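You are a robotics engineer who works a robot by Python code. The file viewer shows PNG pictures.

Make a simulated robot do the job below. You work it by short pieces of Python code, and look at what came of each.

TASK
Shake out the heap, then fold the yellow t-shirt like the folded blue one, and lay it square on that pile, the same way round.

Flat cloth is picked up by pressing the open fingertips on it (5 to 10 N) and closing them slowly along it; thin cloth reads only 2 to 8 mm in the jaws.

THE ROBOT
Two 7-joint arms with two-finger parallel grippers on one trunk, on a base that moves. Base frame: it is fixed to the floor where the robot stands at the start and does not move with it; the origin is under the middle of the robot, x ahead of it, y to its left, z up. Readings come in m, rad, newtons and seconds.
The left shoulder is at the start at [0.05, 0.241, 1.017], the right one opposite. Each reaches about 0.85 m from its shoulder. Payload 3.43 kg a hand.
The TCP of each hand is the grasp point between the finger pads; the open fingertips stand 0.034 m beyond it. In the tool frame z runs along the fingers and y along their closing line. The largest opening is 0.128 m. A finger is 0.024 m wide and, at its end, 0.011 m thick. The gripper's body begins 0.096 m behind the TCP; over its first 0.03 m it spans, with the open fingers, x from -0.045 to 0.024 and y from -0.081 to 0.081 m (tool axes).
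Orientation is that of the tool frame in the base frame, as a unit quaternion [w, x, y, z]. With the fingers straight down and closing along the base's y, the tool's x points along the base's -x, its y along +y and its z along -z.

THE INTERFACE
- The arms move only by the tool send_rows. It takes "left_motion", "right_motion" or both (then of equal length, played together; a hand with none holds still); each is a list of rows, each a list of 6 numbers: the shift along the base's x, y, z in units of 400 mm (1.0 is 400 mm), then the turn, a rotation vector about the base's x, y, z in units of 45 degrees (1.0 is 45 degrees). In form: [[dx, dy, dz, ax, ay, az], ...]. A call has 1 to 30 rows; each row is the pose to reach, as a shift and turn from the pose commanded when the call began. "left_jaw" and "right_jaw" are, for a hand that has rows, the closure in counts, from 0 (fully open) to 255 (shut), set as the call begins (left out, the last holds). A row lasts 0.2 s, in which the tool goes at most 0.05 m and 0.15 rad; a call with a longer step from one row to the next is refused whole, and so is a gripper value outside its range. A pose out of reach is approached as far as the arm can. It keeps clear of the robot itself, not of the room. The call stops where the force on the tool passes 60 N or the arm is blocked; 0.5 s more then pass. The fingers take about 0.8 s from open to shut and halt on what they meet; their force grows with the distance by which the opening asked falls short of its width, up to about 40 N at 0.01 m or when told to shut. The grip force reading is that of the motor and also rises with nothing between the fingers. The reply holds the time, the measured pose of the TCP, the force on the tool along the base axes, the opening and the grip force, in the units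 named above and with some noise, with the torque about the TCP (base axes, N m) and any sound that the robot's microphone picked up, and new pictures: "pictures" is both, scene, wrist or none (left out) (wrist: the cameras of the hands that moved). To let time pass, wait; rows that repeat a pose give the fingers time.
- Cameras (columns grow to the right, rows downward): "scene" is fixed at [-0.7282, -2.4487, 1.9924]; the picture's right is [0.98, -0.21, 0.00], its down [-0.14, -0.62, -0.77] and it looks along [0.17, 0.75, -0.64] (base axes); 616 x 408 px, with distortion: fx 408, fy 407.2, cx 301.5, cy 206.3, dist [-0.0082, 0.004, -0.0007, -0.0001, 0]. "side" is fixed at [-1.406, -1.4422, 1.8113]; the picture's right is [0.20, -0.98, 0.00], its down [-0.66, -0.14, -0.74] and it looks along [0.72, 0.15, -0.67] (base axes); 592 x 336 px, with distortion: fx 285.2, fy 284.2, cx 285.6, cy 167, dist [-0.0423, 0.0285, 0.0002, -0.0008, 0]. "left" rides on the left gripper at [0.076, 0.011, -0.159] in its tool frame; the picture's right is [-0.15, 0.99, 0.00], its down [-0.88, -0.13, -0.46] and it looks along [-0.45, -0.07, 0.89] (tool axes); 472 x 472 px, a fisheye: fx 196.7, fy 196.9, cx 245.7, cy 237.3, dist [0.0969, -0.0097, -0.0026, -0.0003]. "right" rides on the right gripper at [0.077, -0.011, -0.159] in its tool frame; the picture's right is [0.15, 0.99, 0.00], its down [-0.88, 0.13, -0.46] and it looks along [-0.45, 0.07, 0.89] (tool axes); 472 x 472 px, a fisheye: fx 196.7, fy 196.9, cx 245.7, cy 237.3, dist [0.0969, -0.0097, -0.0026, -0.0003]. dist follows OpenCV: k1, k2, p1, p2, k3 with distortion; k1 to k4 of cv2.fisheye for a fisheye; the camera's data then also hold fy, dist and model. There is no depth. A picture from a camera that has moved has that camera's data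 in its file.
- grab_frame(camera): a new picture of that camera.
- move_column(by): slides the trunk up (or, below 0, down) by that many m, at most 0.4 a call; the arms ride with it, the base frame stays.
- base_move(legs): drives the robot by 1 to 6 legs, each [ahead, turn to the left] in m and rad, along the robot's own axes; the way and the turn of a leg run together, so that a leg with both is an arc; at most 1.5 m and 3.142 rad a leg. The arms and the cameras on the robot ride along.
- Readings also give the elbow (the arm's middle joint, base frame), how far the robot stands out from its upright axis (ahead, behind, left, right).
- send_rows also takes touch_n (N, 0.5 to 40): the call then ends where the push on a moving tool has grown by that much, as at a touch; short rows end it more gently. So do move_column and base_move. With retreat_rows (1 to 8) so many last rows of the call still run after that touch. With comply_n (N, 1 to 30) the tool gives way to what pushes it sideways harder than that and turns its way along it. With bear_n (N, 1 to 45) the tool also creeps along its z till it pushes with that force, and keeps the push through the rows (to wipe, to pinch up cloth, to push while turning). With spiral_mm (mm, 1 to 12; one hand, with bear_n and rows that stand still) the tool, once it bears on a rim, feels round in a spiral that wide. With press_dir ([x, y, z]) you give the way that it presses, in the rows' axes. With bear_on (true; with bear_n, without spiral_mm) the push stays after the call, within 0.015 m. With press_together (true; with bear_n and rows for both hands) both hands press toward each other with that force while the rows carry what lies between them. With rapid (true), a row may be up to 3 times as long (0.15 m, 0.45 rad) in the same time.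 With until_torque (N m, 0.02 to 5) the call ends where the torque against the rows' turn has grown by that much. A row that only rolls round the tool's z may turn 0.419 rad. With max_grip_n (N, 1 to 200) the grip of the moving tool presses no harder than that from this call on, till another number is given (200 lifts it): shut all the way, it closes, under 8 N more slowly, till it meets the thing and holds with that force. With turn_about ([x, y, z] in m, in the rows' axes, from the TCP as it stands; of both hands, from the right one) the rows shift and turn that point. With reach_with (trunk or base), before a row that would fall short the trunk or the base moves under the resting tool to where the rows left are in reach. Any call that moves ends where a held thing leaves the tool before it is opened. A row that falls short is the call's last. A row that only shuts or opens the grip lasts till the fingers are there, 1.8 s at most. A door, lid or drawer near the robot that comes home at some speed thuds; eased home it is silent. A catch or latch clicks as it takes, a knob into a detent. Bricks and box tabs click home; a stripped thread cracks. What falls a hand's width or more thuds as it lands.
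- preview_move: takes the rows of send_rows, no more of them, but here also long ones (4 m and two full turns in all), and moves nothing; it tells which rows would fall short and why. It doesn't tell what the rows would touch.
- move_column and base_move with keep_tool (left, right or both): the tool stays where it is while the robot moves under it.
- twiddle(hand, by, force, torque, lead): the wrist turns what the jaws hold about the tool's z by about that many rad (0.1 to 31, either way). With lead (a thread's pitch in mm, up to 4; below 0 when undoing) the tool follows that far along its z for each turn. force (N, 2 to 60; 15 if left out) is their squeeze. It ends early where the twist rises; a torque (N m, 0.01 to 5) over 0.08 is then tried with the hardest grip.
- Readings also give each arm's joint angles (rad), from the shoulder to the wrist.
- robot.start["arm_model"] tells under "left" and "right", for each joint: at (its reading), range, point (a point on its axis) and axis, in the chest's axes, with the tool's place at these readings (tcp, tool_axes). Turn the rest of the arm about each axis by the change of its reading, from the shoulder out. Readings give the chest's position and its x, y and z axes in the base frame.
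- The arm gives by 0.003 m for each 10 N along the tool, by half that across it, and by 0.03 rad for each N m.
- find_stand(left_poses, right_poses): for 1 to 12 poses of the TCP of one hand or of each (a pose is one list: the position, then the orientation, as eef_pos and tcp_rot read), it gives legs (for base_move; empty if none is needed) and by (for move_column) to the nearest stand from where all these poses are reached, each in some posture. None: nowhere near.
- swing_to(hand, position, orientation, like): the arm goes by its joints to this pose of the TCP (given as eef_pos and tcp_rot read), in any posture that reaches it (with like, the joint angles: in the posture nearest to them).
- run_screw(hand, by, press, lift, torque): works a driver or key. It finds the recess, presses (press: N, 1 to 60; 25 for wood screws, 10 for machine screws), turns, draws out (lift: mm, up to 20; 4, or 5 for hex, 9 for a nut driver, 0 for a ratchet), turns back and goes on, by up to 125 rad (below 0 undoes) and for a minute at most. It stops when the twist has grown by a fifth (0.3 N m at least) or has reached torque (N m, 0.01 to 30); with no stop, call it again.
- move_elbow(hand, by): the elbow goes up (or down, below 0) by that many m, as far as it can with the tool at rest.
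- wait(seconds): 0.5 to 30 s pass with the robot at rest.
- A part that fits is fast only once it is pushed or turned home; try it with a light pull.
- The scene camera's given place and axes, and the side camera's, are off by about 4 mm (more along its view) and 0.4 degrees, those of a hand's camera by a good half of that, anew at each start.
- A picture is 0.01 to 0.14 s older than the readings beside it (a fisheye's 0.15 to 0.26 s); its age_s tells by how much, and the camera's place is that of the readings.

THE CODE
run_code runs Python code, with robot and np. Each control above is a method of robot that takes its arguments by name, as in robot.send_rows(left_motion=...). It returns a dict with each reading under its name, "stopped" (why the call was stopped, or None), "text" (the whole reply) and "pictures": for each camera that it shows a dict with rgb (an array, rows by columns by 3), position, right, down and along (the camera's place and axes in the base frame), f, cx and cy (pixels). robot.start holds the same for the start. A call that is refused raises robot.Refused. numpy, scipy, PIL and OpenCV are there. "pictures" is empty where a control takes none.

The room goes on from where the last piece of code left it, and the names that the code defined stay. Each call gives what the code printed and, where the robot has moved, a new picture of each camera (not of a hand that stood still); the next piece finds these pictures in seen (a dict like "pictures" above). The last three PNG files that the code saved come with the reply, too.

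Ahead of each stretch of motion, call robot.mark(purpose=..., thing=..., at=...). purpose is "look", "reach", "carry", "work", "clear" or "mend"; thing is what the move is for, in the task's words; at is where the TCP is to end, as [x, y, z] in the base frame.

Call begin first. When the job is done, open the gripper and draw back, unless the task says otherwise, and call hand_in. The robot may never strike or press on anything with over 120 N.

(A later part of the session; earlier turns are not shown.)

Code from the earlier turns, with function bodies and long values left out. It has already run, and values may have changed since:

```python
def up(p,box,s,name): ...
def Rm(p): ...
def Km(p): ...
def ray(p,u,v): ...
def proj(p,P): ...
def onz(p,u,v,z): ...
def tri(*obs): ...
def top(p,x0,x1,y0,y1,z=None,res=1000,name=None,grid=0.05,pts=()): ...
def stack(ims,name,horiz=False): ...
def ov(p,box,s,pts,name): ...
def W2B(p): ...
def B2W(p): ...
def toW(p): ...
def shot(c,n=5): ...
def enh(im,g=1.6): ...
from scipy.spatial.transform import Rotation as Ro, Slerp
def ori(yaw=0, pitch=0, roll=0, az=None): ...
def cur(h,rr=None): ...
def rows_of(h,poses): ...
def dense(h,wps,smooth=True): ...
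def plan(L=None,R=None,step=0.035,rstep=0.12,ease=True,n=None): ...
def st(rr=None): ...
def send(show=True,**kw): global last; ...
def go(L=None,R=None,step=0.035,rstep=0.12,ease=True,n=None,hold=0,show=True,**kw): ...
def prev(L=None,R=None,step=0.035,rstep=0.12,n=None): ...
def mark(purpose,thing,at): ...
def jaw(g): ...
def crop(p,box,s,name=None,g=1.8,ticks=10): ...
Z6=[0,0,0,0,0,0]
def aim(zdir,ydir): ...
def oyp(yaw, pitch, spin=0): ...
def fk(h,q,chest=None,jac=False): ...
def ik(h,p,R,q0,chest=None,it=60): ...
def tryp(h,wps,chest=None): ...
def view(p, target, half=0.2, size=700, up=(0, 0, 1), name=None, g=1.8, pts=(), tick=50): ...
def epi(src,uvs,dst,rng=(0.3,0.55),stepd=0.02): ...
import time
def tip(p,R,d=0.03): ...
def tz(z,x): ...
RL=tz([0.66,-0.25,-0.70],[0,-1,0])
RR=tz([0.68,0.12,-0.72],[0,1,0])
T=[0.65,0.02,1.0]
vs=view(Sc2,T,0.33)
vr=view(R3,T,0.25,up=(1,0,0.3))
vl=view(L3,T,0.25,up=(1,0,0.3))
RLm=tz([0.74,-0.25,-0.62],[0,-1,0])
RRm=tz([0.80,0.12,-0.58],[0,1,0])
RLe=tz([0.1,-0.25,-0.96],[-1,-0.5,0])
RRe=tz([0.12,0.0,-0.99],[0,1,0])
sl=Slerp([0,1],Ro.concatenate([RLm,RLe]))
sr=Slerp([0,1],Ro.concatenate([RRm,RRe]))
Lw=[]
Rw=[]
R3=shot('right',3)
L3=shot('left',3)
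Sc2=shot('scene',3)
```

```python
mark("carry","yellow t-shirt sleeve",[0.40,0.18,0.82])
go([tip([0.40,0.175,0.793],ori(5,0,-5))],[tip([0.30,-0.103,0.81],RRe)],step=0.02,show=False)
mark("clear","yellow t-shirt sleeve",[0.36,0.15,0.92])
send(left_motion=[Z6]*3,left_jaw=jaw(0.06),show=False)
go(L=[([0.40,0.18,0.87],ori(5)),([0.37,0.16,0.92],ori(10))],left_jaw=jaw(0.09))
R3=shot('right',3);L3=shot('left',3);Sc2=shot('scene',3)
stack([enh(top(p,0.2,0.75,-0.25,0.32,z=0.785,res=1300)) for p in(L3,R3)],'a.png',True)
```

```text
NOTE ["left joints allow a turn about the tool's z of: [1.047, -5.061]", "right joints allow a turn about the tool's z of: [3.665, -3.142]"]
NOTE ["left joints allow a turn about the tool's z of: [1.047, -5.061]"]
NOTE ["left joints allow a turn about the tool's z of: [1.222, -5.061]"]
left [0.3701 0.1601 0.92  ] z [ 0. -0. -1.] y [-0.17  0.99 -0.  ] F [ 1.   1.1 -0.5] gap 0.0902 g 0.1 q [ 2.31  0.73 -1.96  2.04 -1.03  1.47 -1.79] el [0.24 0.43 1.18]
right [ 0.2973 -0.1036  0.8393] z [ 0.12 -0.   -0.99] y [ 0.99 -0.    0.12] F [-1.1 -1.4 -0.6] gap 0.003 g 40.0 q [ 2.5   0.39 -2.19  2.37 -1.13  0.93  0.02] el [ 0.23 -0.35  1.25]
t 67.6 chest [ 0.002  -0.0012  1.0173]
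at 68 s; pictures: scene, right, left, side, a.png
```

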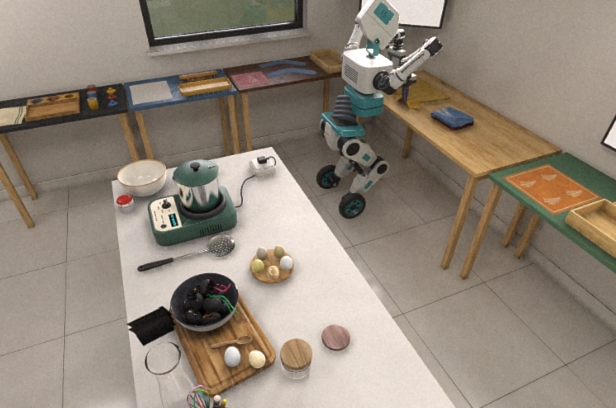

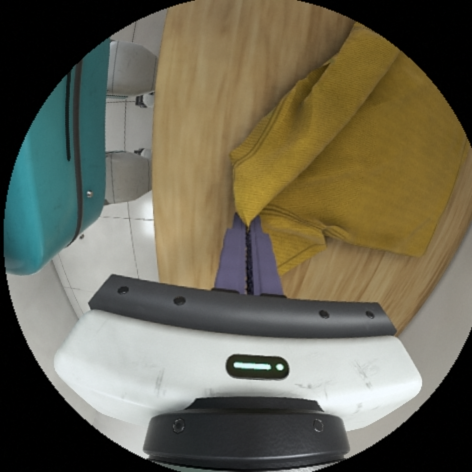

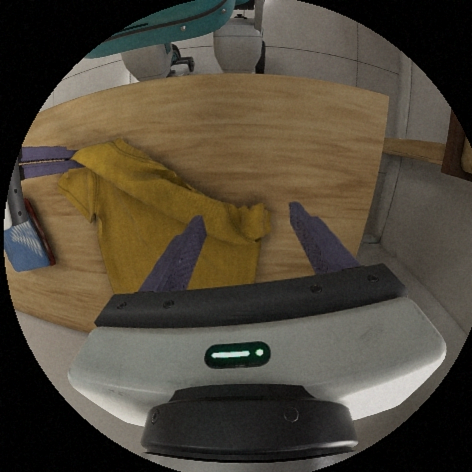

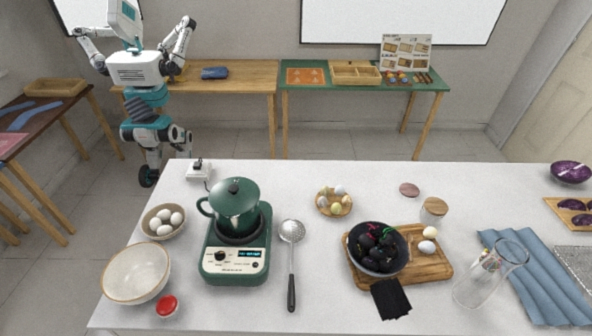

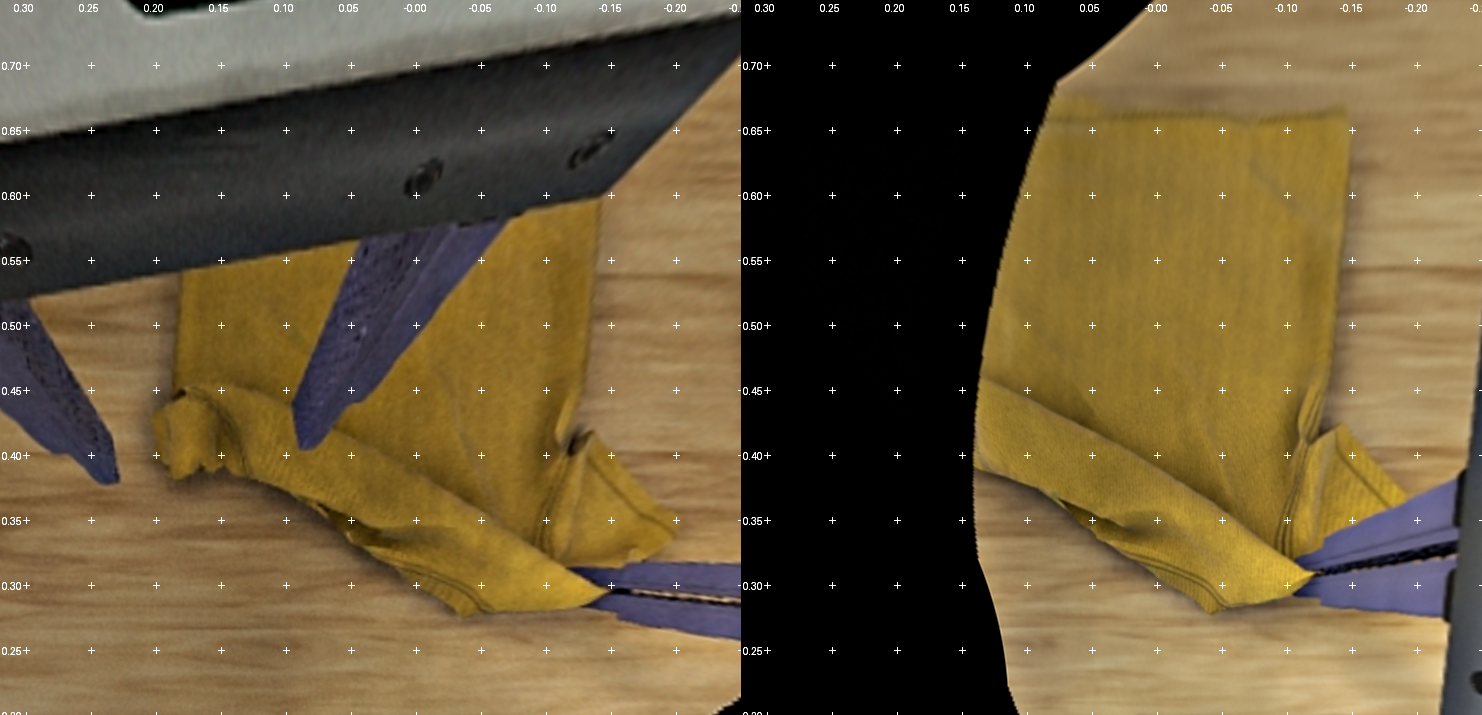

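```python
L3=shot('left',6);R3=shot('right',6)
stack([enh(top(p,0.30,0.50,-0.02,0.23,z=0.79,res=3200,grid=0.02),2.2) for p in(L3,R3)],'a.png',True)
print(L3['position'],R3['position'])
```

```text
[0.2913 0.1583 1.0795] [ 0.2676 -0.0269  0.9957]
at 68 s; pictures: a.png
```

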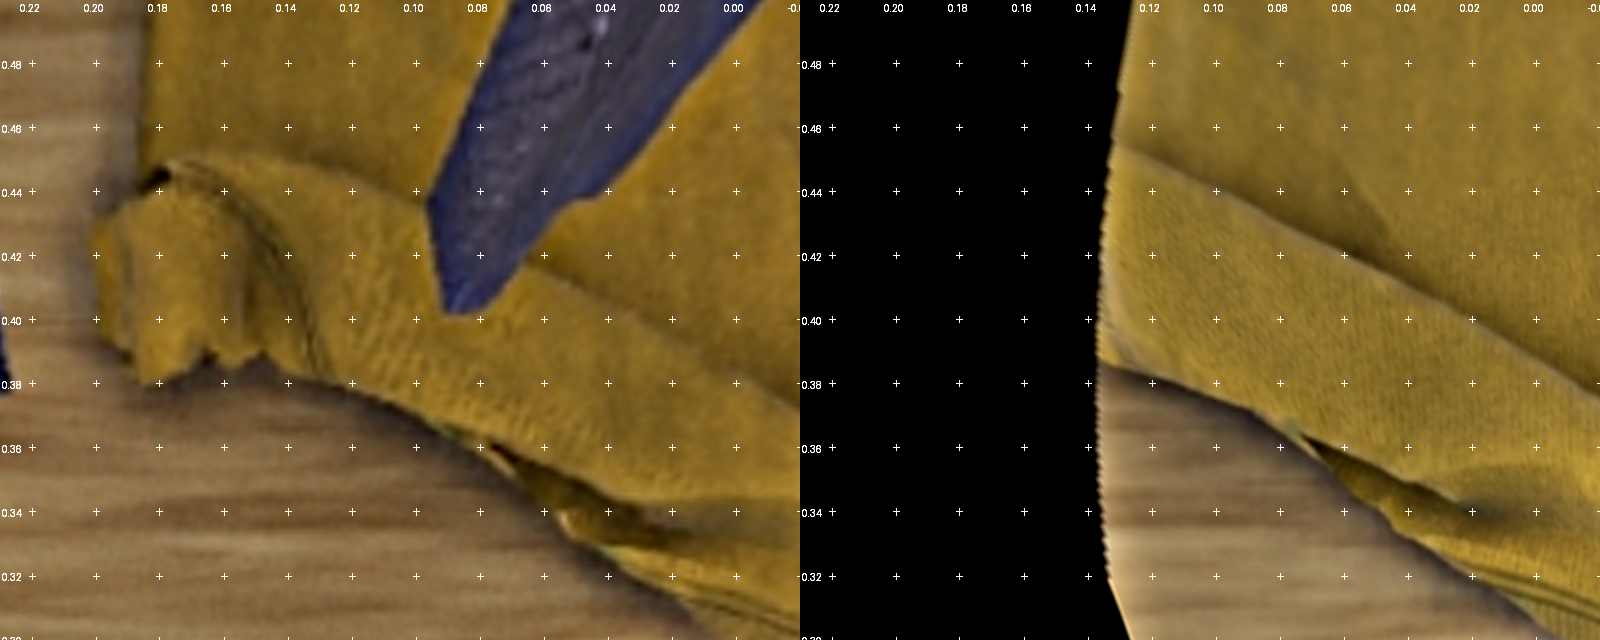

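```python
RRt=tz([0.36,0.0,-0.93],[-0.5,0.87,0])
Rw=[tip([0.33,-0.10,0.90],RRe),tip([0.40,-0.09,1.05],tz([0.25,0,-0.97],[-0.25,1,0])),tip([0.47,-0.08,1.19],RRt)]
RLp=oyp(-58,76,-180)
sl=Slerp([0,1],Ro.concatenate([cur('left')[1],RLp]))
Lw=[([0.38,0.19,0.95],sl(0.25)),([0.39,0.19,0.97],sl(0.62)),([0.39,0.15,0.97],RLp)]
tryp('left',Lw);tryp('right',Rw);prev(Lw,Rw,step=0.03,rstep=0.135)
```

```text
left [0.38 0.19 0.95] err 0.000 [ 2.15  1.04 -1.77  1.94 -0.9   1.5  -1.63] el [0.2  0.5  1.11]
left [0.39 0.19 0.97] err 0.000 [ 1.93  1.39 -1.63  2.03 -0.73  1.15 -1.28] el [0.13 0.54 1.04]
left [0.39 0.15 0.97] err 0.000 [ 1.65  1.65 -1.61  2.47 -0.95  0.34 -0.61] el [0.05 0.55 1.02]
right [ 0.326 -0.1    0.93 ] err 0.000 [ 2.37  0.56 -1.84  2.17 -1.03  1.37 -0.1 ] el [ 0.24 -0.39  1.21]
right [ 0.393 -0.09   1.079] err 0.000 [ 2.45  0.46 -1.67  1.7  -0.99  1.68 -0.57] el [ 0.23 -0.36  1.24]
right [ 0.459 -0.08   1.218] err 0.000 [ 2.55  0.18 -1.7   1.   -1.05  1.88 -1.21] el [ 0.22 -0.28  1.27]
every row is in reach
at 68 s; pictures: scene, side
```

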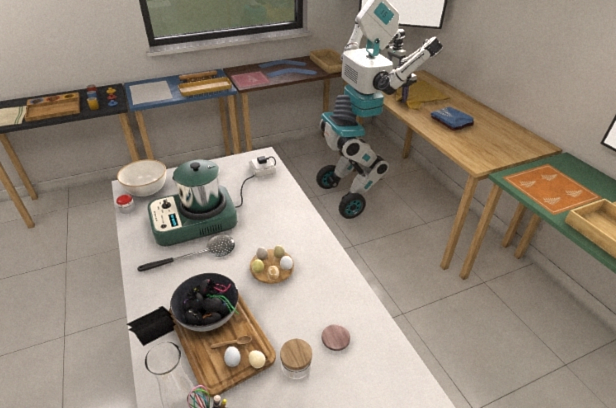

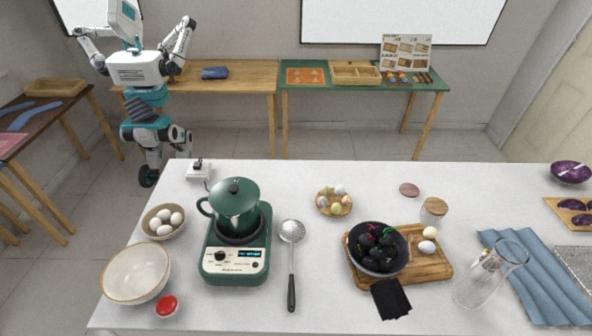

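```python
Lw[-1]=([0.41,0.15,0.97],RLp)
mark("mend","yellow t-shirt shoulder",Lw[-1][0])
go(Lw,Rw,step=0.03,rstep=0.135,left_jaw=jaw(0.07))
time.sleep(1.5)
R2=shot('right',3);L2=shot('left',3);Sc2=shot('scene',3)
T=[0.47,-0.05,0.98]
vl=view(L2,T,0.2);vr=view(R2,T,0.16,up=(1,0,0));vs=view(Sc2,T,0.28,name='b.png')
stack([vl['im'],vr['im']],'a.png',True)
```

```text
NOTE ["left joints allow a turn about the tool's z of: [2.443, -3.491]", "right joints allow a turn about the tool's z of: [4.538, -1.745]"]
left [0.409  0.1496 0.9702] z [ 0.52 -0.82 -0.24] y [-0.85 -0.53  0.  ] F [-0.   1.9  1.2] gap 0.0702 g 0.0 q [ 2.1   1.59 -2.05  2.41 -0.98  0.34 -0.58] el [0.07 0.55 1.01]
right [ 0.4585 -0.0798  1.2181] z [ 0.36  0.   -0.93] y [0.82 0.47 0.32] F [-1.2 -1.9 -1.2] gap 0.003 g 39.9 q [ 2.61  0.17 -1.83  0.99 -0.94  1.83 -1.25] el [ 0.21 -0.28  1.28]
t 71.7 chest [ 0.002  -0.0014  1.0169]
at 75 s; pictures: scene, right, left, side, b.png, a.png
```

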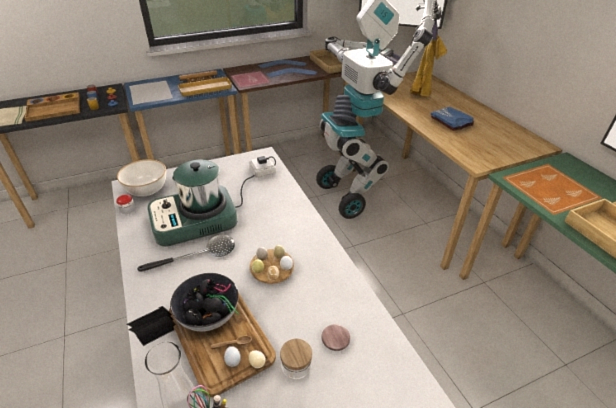

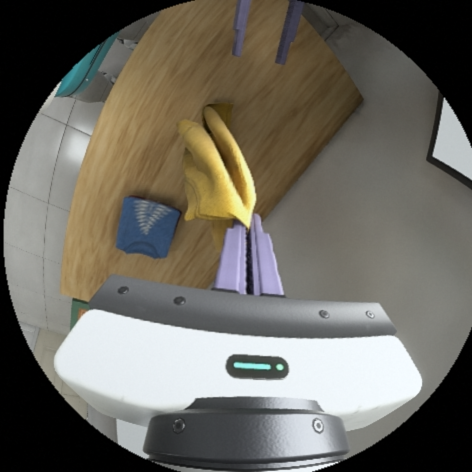

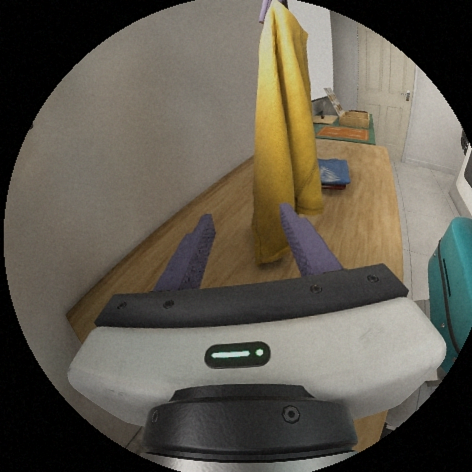

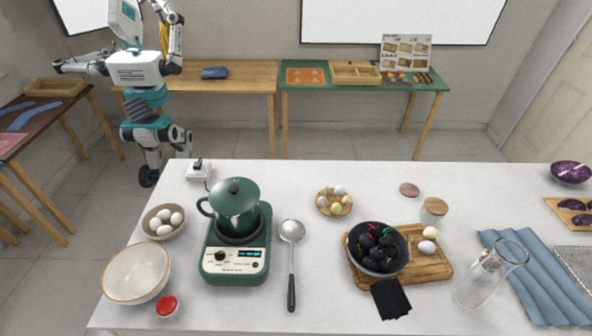

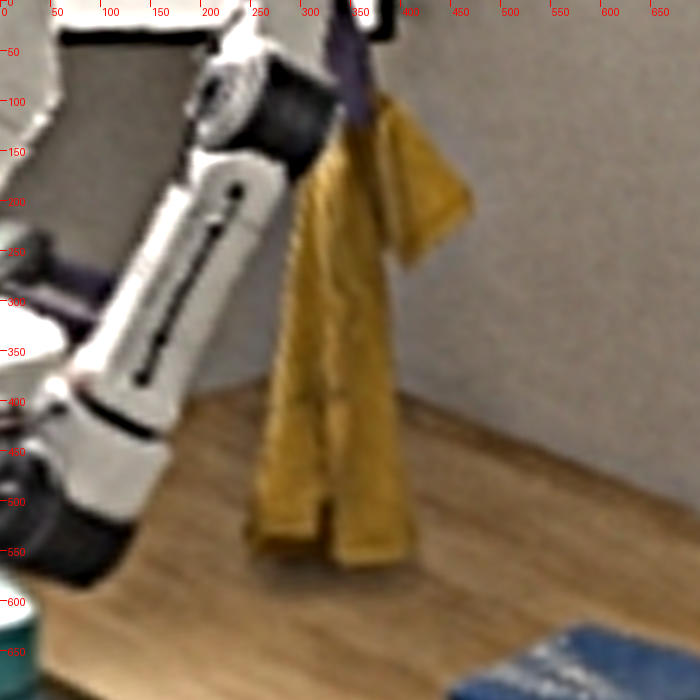

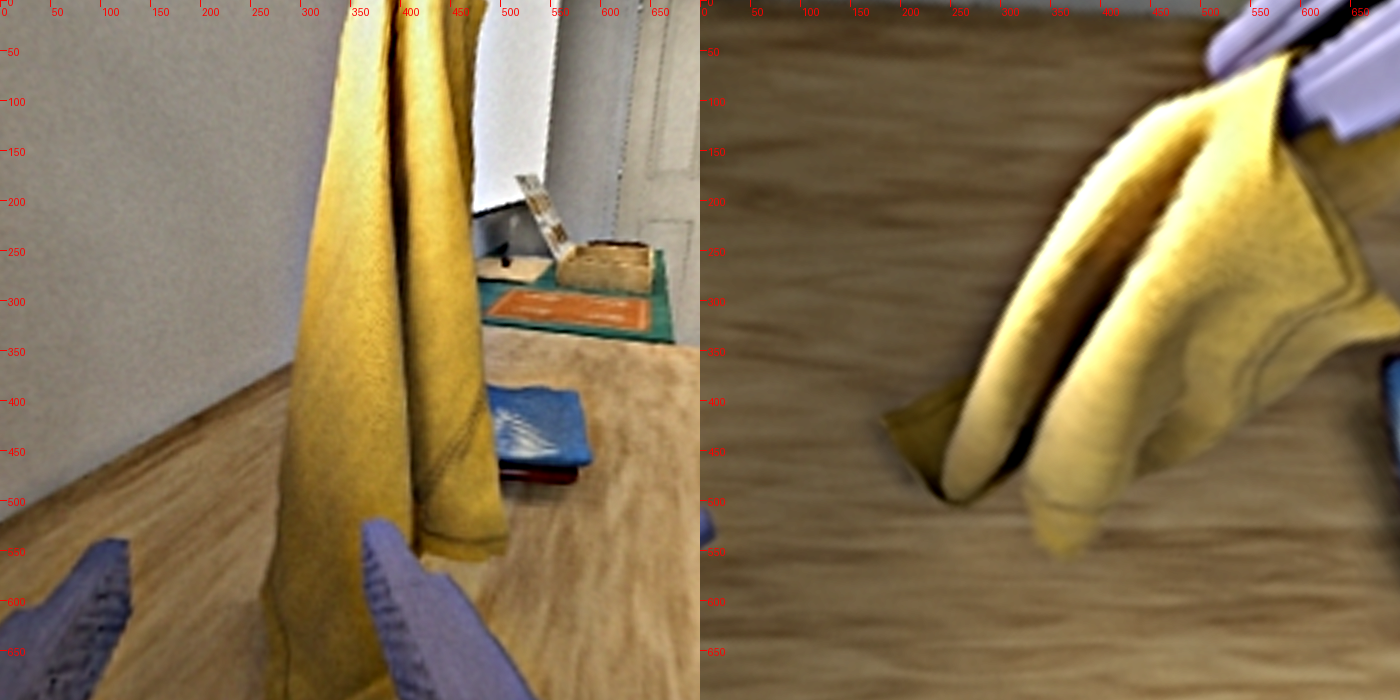

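```python
Rn=RRt*Ro.from_euler('z',130,degrees=True)
Rw=[tip([0.48,-0.085,1.20],Rn)]
mark("mend","yellow t-shirt shoulder",Rw[-1][0])
go(R=Rw,rstep=0.135)
time.sleep(1.5)
R2=shot('right',3);L2=shot('left',3);Sc2=shot('scene',3)
T=[0.47,-0.05,0.98]
vl=view(L2,T,0.2);vr=view(R2,T,0.16,up=(1,0,0));vs=view(Sc2,T,0.28,name='b.png')
stack([vl['im'],vr['im']],'a.png',True)
```

```text
NOTE ["right joints allow a turn about the tool's z of: [2.269, -4.014]"]
left [0.4091 0.1497 0.9702] z [ 0.52 -0.82 -0.24] y [-0.85 -0.53  0.  ] F [0.5 2.2 1.6] gap 0.0702 g 0.0 q [ 2.1   1.59 -2.05  2.41 -0.98  0.34 -0.58] el [0.07 0.55 1.01]
right [ 0.4697 -0.0854  1.2286] z [ 0.36 -0.   -0.93] y [-0.19 -0.98 -0.07] F [-0.5 -2.9 -2.3] gap 0.003 g 40.2 q [ 2.72  0.08 -2.14  0.89 -0.7   1.76  0.85] el [ 0.19 -0.25  1.3 ]
t 79.0 chest [ 0.002  -0.0014  1.0167]
at 81 s; pictures: scene, right, side, b.png, a.png
```

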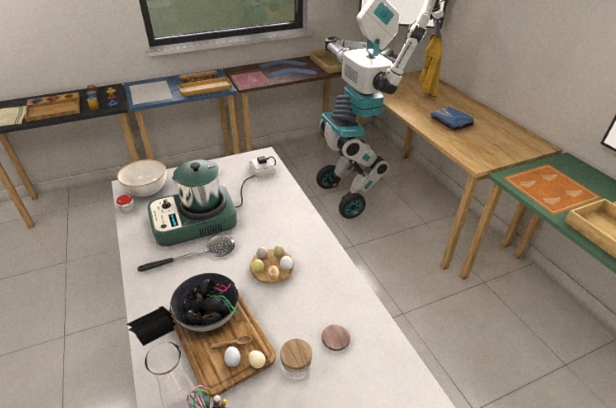

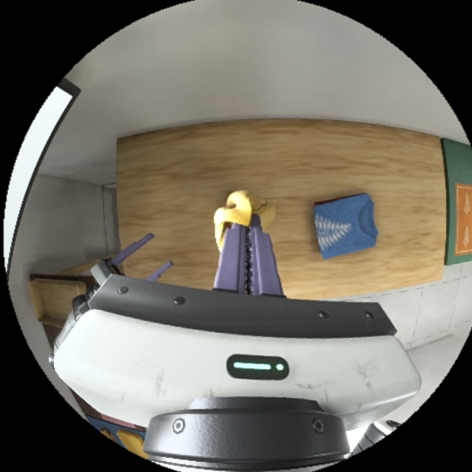

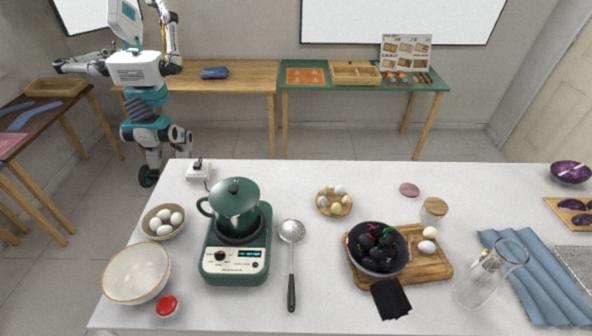

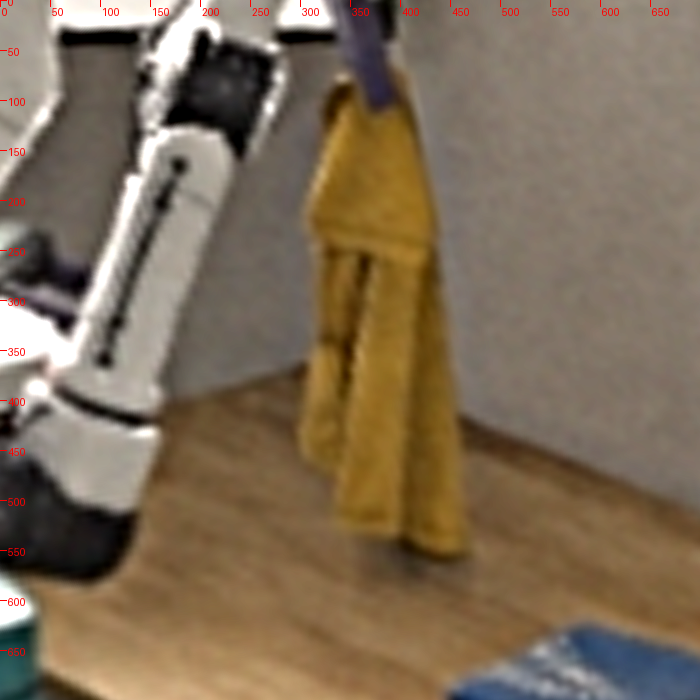

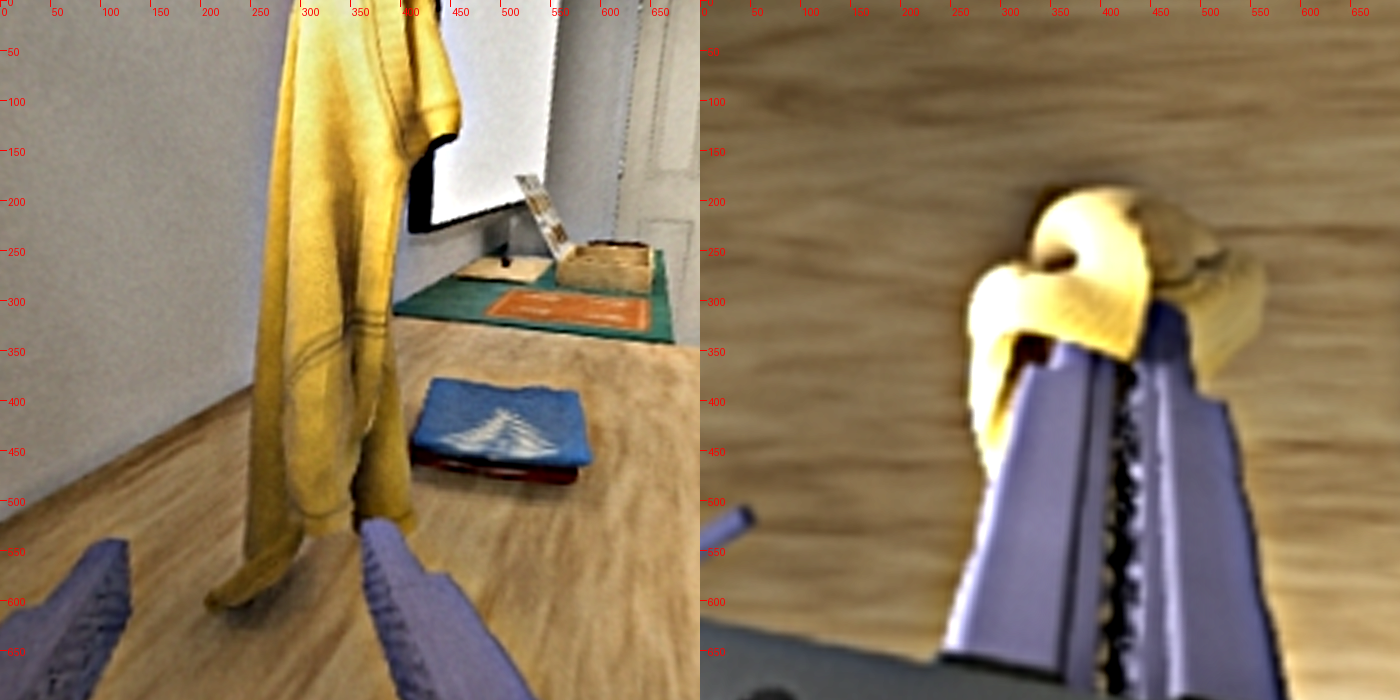

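```python
L2=shot('left',6);Sc2=shot('scene',6);R2=shot('right',3)
T=[0.46,-0.05,0.99]
vl=view(L2,T,0.12,g=2.2);vs=view(Sc2,T,0.15,g=2.5);vr=view(R2,T,0.12,up=(1,0,0))
stack([vl['im'],vs['im']],'a.png',True)
print(L2['position'])
```

```text
[0.3262 0.2592 1.0837]
at 81 s; pictures: a.png
```

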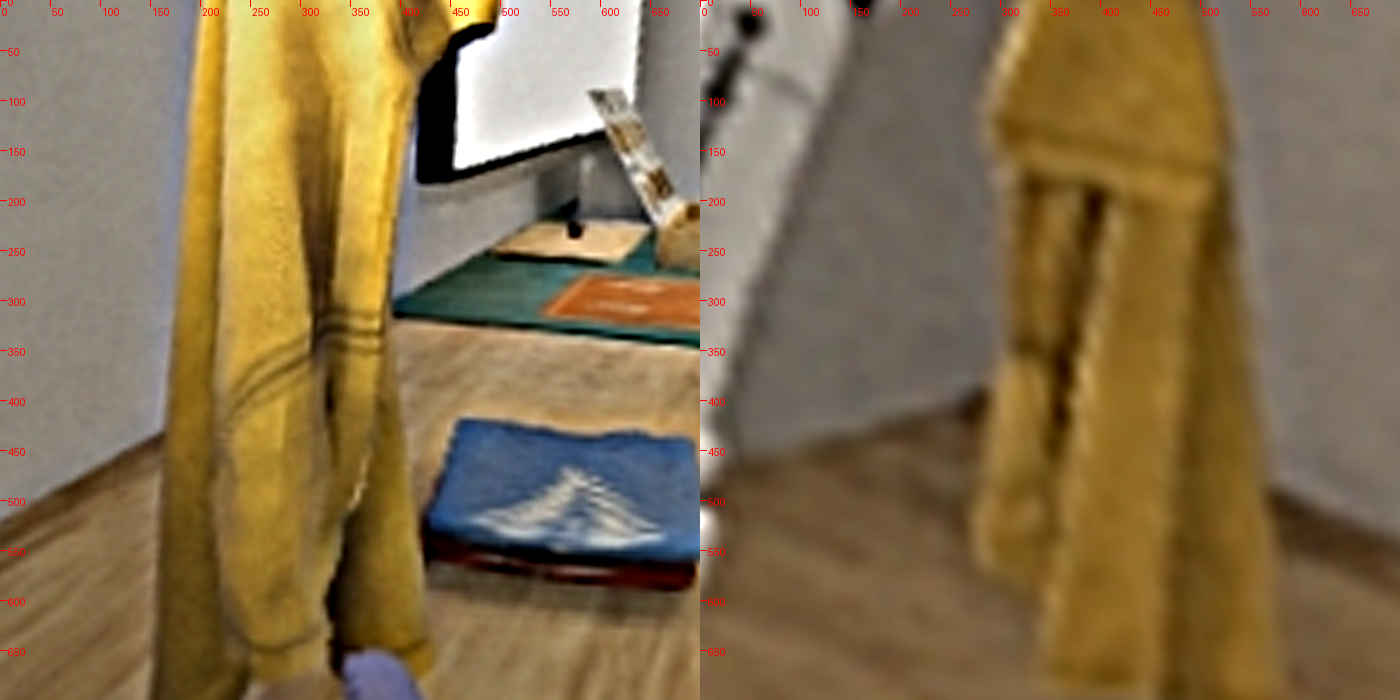

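```python
print('ridge',tri((vl,370,335),(vs,308,345)))
print('edge if on silhouette',tri((vl,385,335),(vs,355,345)))
print('neck pt',tri((vl,440,50),(vs,295,130)))
print('cuff',tri((vl,290,680),(vs,290,575)))
print('hem R',tri((vl,430,670),(vs,340,700)))
print(cur('right')[0]+0.03*cur('right')[1].as_matrix()[:,2])
Sd2=shot('side',6); vd=view(Sd2,T,0.25,g=2.5)
stack([view(L2,[0.47,-0.06,1.1],0.13,g=2.2)['im'],vd['im']],'a.png',True)
```

```text
ridge (array([ 0.4468, -0.04  ,  0.9959]), [0.0035, 0.0035])
edge if on silhouette (array([ 0.4525, -0.061 ,  0.9952]), [0.0019, 0.0019])
neck pt (array([ 0.4306, -0.0481,  1.0915]), [0.0032, 0.0032])
cuff (array([ 0.4625, -0.0115,  0.8782]), [0.0054, 0.0054])
hem R (array([ 0.4346, -0.0796,  0.8484]), [0.0058, 0.0058])
[ 0.4806 -0.0855  1.2007]
at 81 s; pictures: a.png
```

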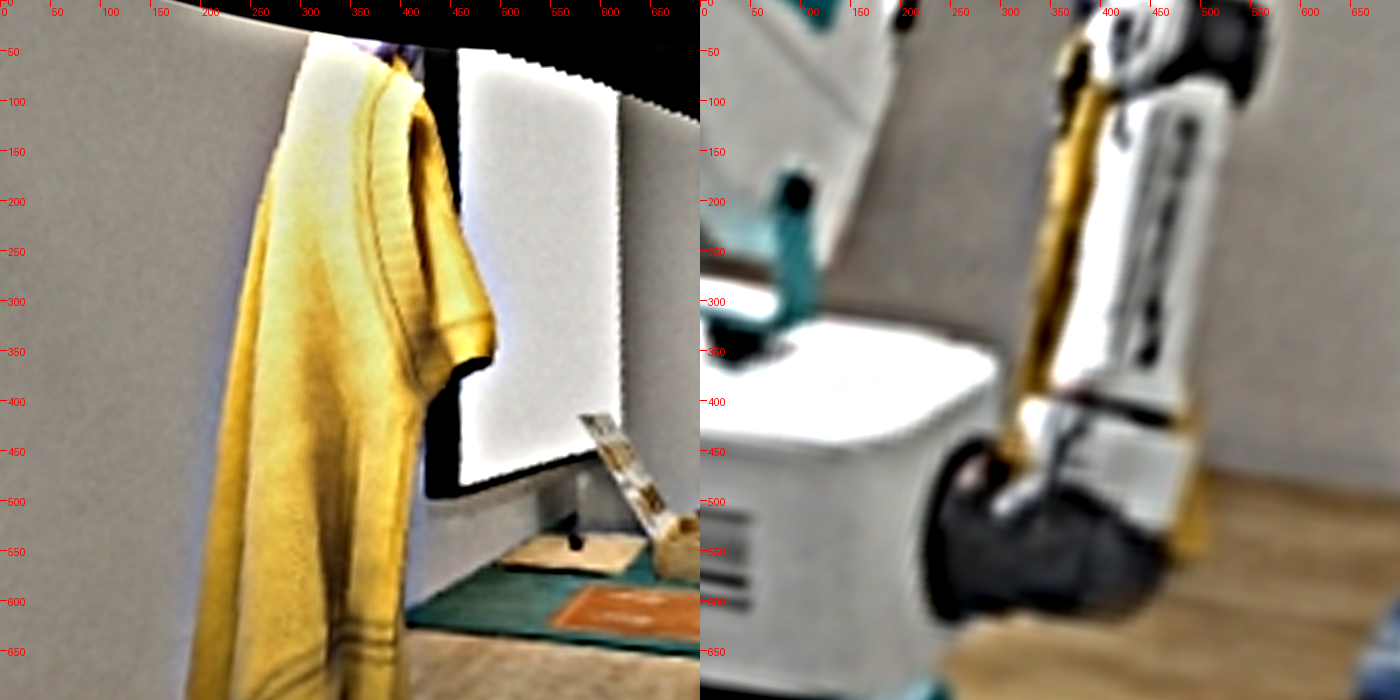

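```python
Rn2=Rn*Ro.from_euler('z',92,degrees=True)
Rw=[tip([0.49,-0.075,1.20],Rn2)]
RLp=oyp(-48,82,-180)
Lw=[([0.42,0.085,1.02],RLp)]
prev(Lw,Rw,rstep=0.135)
mark("mend","yellow t-shirt shoulder",Lw[-1][0])
go(Lw,Rw,rstep=0.135,left_jaw=jaw(0.05))
time.sleep(1.5)
R2=shot('right',3);L2=shot('left',4);Sc2=shot('scene',4)
T=[0.5,-0.04,1.03]
vl=view(L2,T,0.13,g=2.2);vr=view(R2,T,0.12,up=(1,0,0));vs=view(Sc2,T,0.2,name='b.png',g=2.2)
stack([vl['im'],vr['im']],'a.png',True)
```

```text
left hand would fall short: row 9, 10, 11, 12, 13 (row 9: joint 4 at its end (1 is at the shoulder); short by 0.005 m and 0.017 rad; the last pose is in reach with the trunk moved by -0.05 m; with reach_with the robot looks for a place from which the rows are in reach)
NOTE ['left hand out of reach, approached as far as the arm can: row 9 (row 9: joint 4 at its end (1 is at the shoulder); short by 0.005 m and 0.017 rad)', "left joints allow a turn about the tool's z of: [4.363, -2.269]", "right joints allow a turn about the tool's z of: [1.047, -5.061]"]
left [0.4176 0.1072 1.0026] z [ 0.61 -0.77 -0.18] y [-0.78 -0.62 -0.  ] F [-1.6  1.5  1.1] gap 0.0502 g 0.1 q [ 2.13  1.43 -2.03  2.51 -2.22  0.24  0.78] el [0.11 0.54 1.04]
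right [ 0.4766 -0.0782  1.2273] z [ 0.36  0.01 -0.93] y [-0.91 -0.22 -0.35] F [-0.2 -1.3 -1.2] gap 0.003 g 39.7 q [ 2.7   0.06 -2.12  0.84 -0.71  1.77  2.  ] el [ 0.19 -0.24  1.29]
t 83.1 chest [ 0.0019 -0.0014  1.0166]
at 85 s; pictures: scene, right, left, side, b.png, a.png
```

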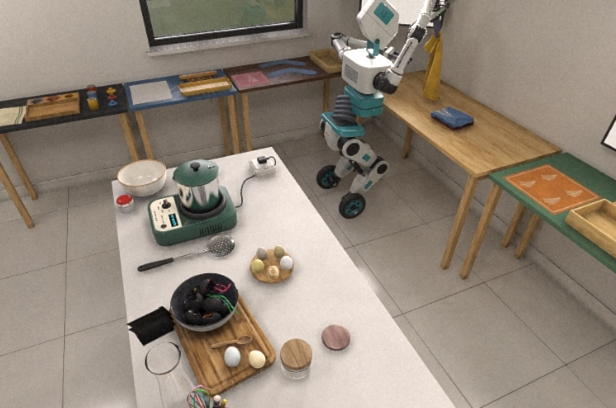

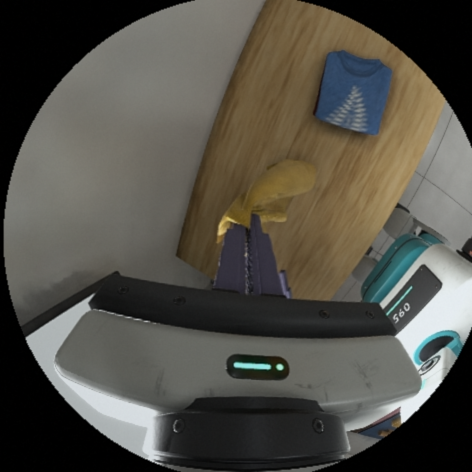

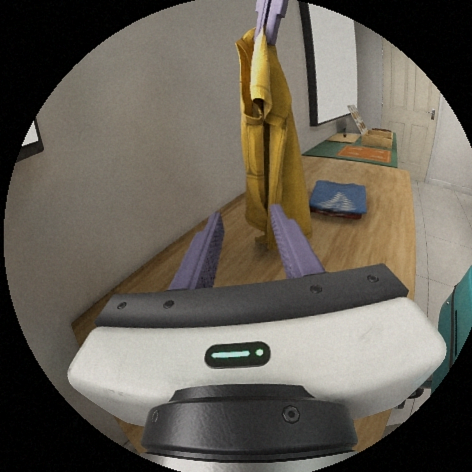

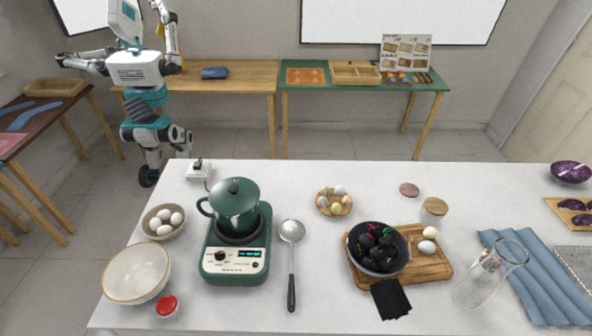

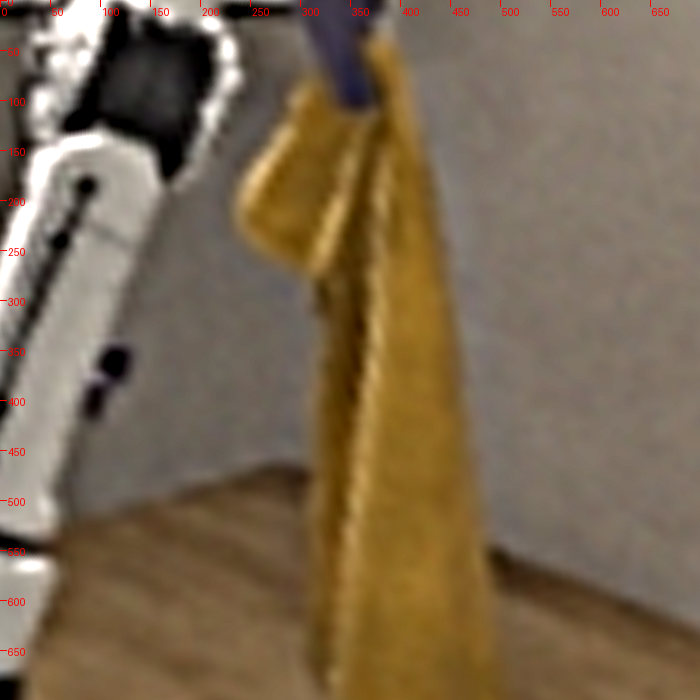

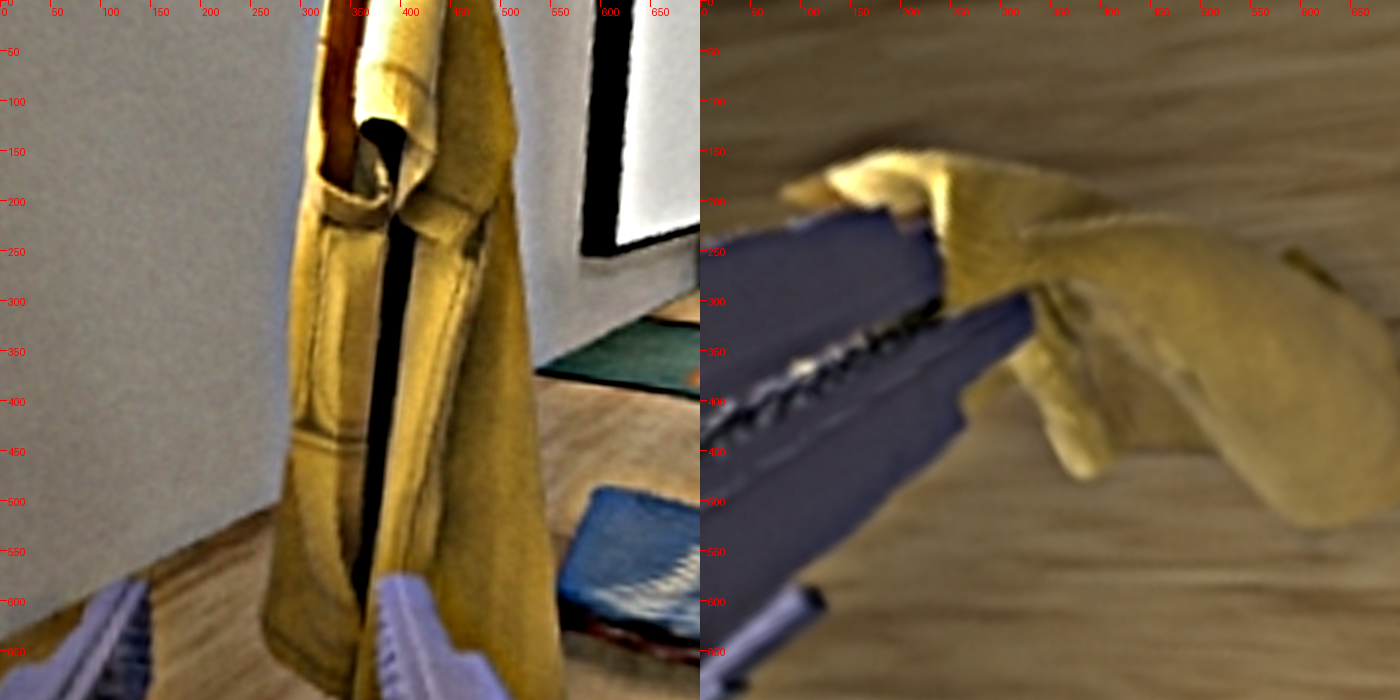

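```python
print(L2['position'])
uvs=[(312,435),(292,435),(370,440),(400,440),(350,215)]
for u in uvs:
    o,dd=ray(vl,*u); print(u,o+0.32*dd,dd)
im1=epi(vl,uvs,vs,(0.26,0.40),0.02)
im2=epi(vl,uvs,vr,(0.26,0.40),0.02)
stack([im1,im2],'a.png',True)
# scene camera's bias, from the right fingertips
ft=cur('right')[0]+0.034*cur('right')[1].as_matrix()[:,2]; print(ft,proj(vs,ft))
```

```text
[0.3185 0.2132 1.106 ]
(312, 435) [ 0.5056 -0.0238  1.0002] [ 0.5848 -0.7407 -0.3307]
(292, 435) [ 0.5114 -0.0192  1.0003] [ 0.6028 -0.7263 -0.3303]
(370, 440) [ 0.488  -0.0359  0.9984] [ 0.5298 -0.7786 -0.3363]
(400, 440) [ 0.4788 -0.042   0.9985] [ 0.501  -0.7976 -0.3359]
(350, 215) [ 0.5043 -0.0459  1.0791] [ 0.5806 -0.8098 -0.0841]
[ 0.4889 -0.078   1.1956] [379.4165  88.7613]
at 85 s; pictures: a.png
```

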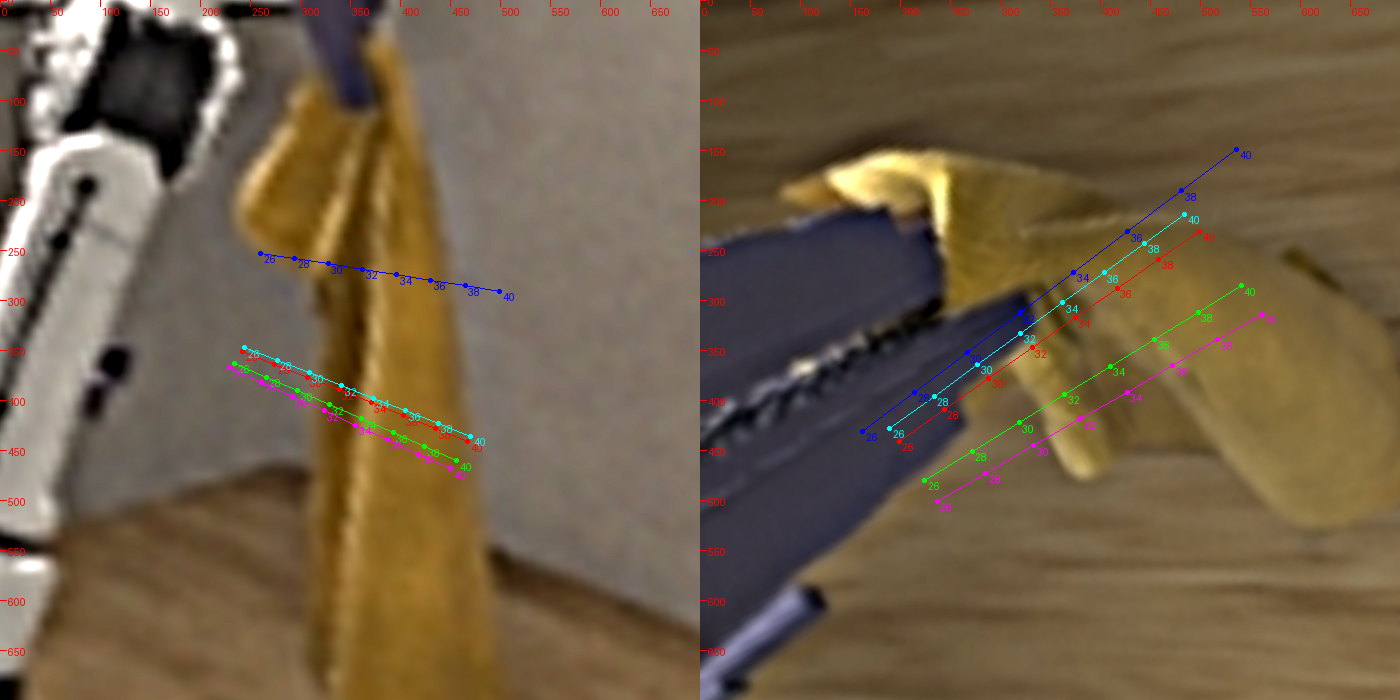

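```python
Rg=oyp(-53,80,-180); zt=Rg.as_matrix()[:,2]; A=np.array([0.500,-0.028,1.008]); G=A+(0.028-0.034)*zt
mark("mend","yellow t-shirt shoulder",G)
go(L=[(G-0.05*zt,Rg)],step=0.03)
L3=shot('left',4);Sc3=shot('scene',4)
vl3=view(L3,A,0.08,g=2.2,pts=[(0.5056,-0.0238,1.0002)]);vs3=view(Sc3,A,0.15,g=2.2)
stack([epi(vl,[(312,435),(400,440),(350,215)],vl3,(0.28,0.38),0.02),vs3['im']],'a.png',True)
```

```text
NOTE ["left joints allow a turn about the tool's z of: [4.538, -3.316]"]
left [0.4672 0.016  1.018 ] z [ 0.59 -0.79 -0.17] y [-0.8  -0.6   0.01] F [-1.2  0.9  0.8] gap 0.0502 g 0.0 q [ 1.83  0.99 -1.69  2.32 -2.6   0.43  1.24] el [0.24 0.49 1.06]
right [ 0.4766 -0.0779  1.2274] z [ 0.36  0.   -0.93] y [-0.91 -0.23 -0.35] F [-0.3 -2.  -1.2] gap 0.003 g 39.7 q [ 2.7   0.06 -2.12  0.84 -0.71  1.76  1.99] el [ 0.19 -0.24  1.29]
t 86.4 chest [ 0.0019 -0.0013  1.0167]
at 87 s; pictures: scene, left, side, a.png
```

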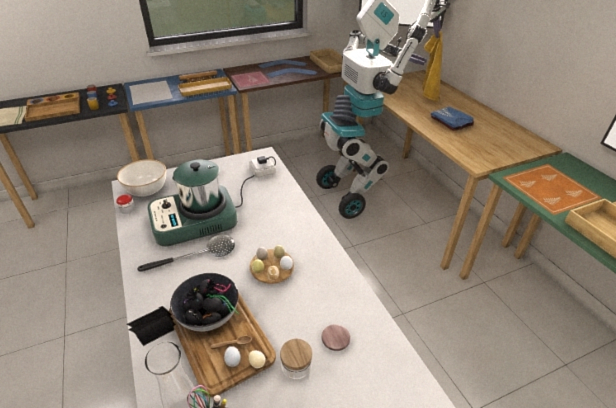

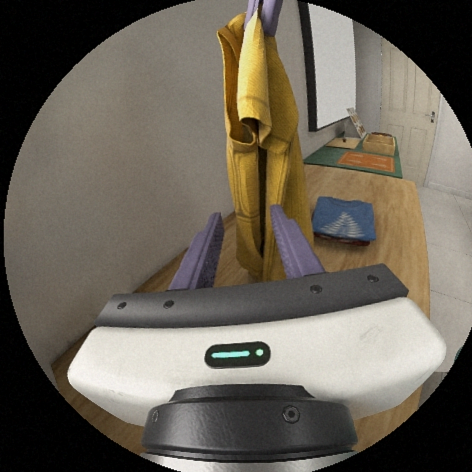

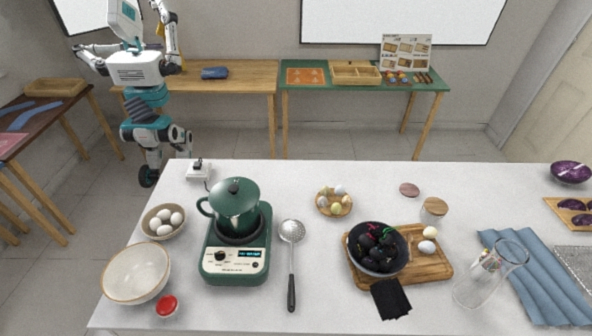

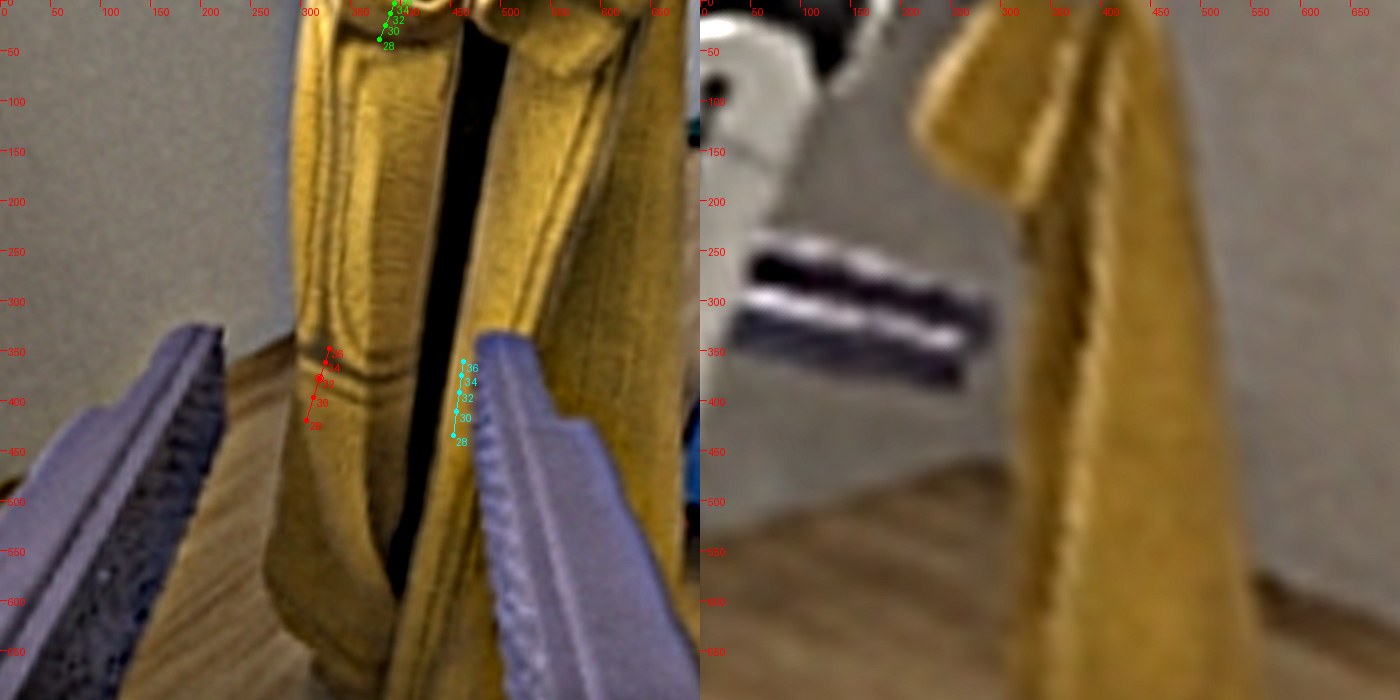

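```python
yt=Rg.as_matrix()[:,1]
G2=G-0.003*zt-0.003*yt+[0,0,-0.002]
go(L=[(G2,Rg)],step=0.02,left_jaw=jaw(0.042),show=False)
send(left_motion=[Z6]*4,left_jaw=255,max_grip_n=35)
L3=shot('left',3);Sc3=shot('scene',3)
vl3=view(L3,A,0.08,g=2.2);vs3=view(Sc3,A,0.15,g=2.2)
stack([vl3['im'],vs3['im']],'a.png',True)
```

```text
NOTE ["left joints allow a turn about the tool's z of: [4.538, -3.316]"]
NOTE ["left joints allow a turn about the tool's z of: [4.538, -3.316]"]
left [ 0.497  -0.0188  1.0073] z [ 0.59 -0.79 -0.17] y [-0.8  -0.6  -0.01] F [-0.4  1.7  2.8] gap 0.0024 g 40.1 q [ 1.66  0.84 -1.56  2.19 -2.59  0.47  1.14] el [0.28 0.46 1.04]
right [ 0.4767 -0.078   1.2273] z [ 0.36  0.   -0.93] y [-0.91 -0.23 -0.35] F [ 0.3 -2.  -1.1] gap 0.003 g 40.7 q [ 2.7   0.06 -2.12  0.84 -0.71  1.76  1.99] el [ 0.19 -0.24  1.29]
t 90.6 chest [ 0.002  -0.0013  1.0167]
at 91 s; pictures: scene, left, side, a.png
```

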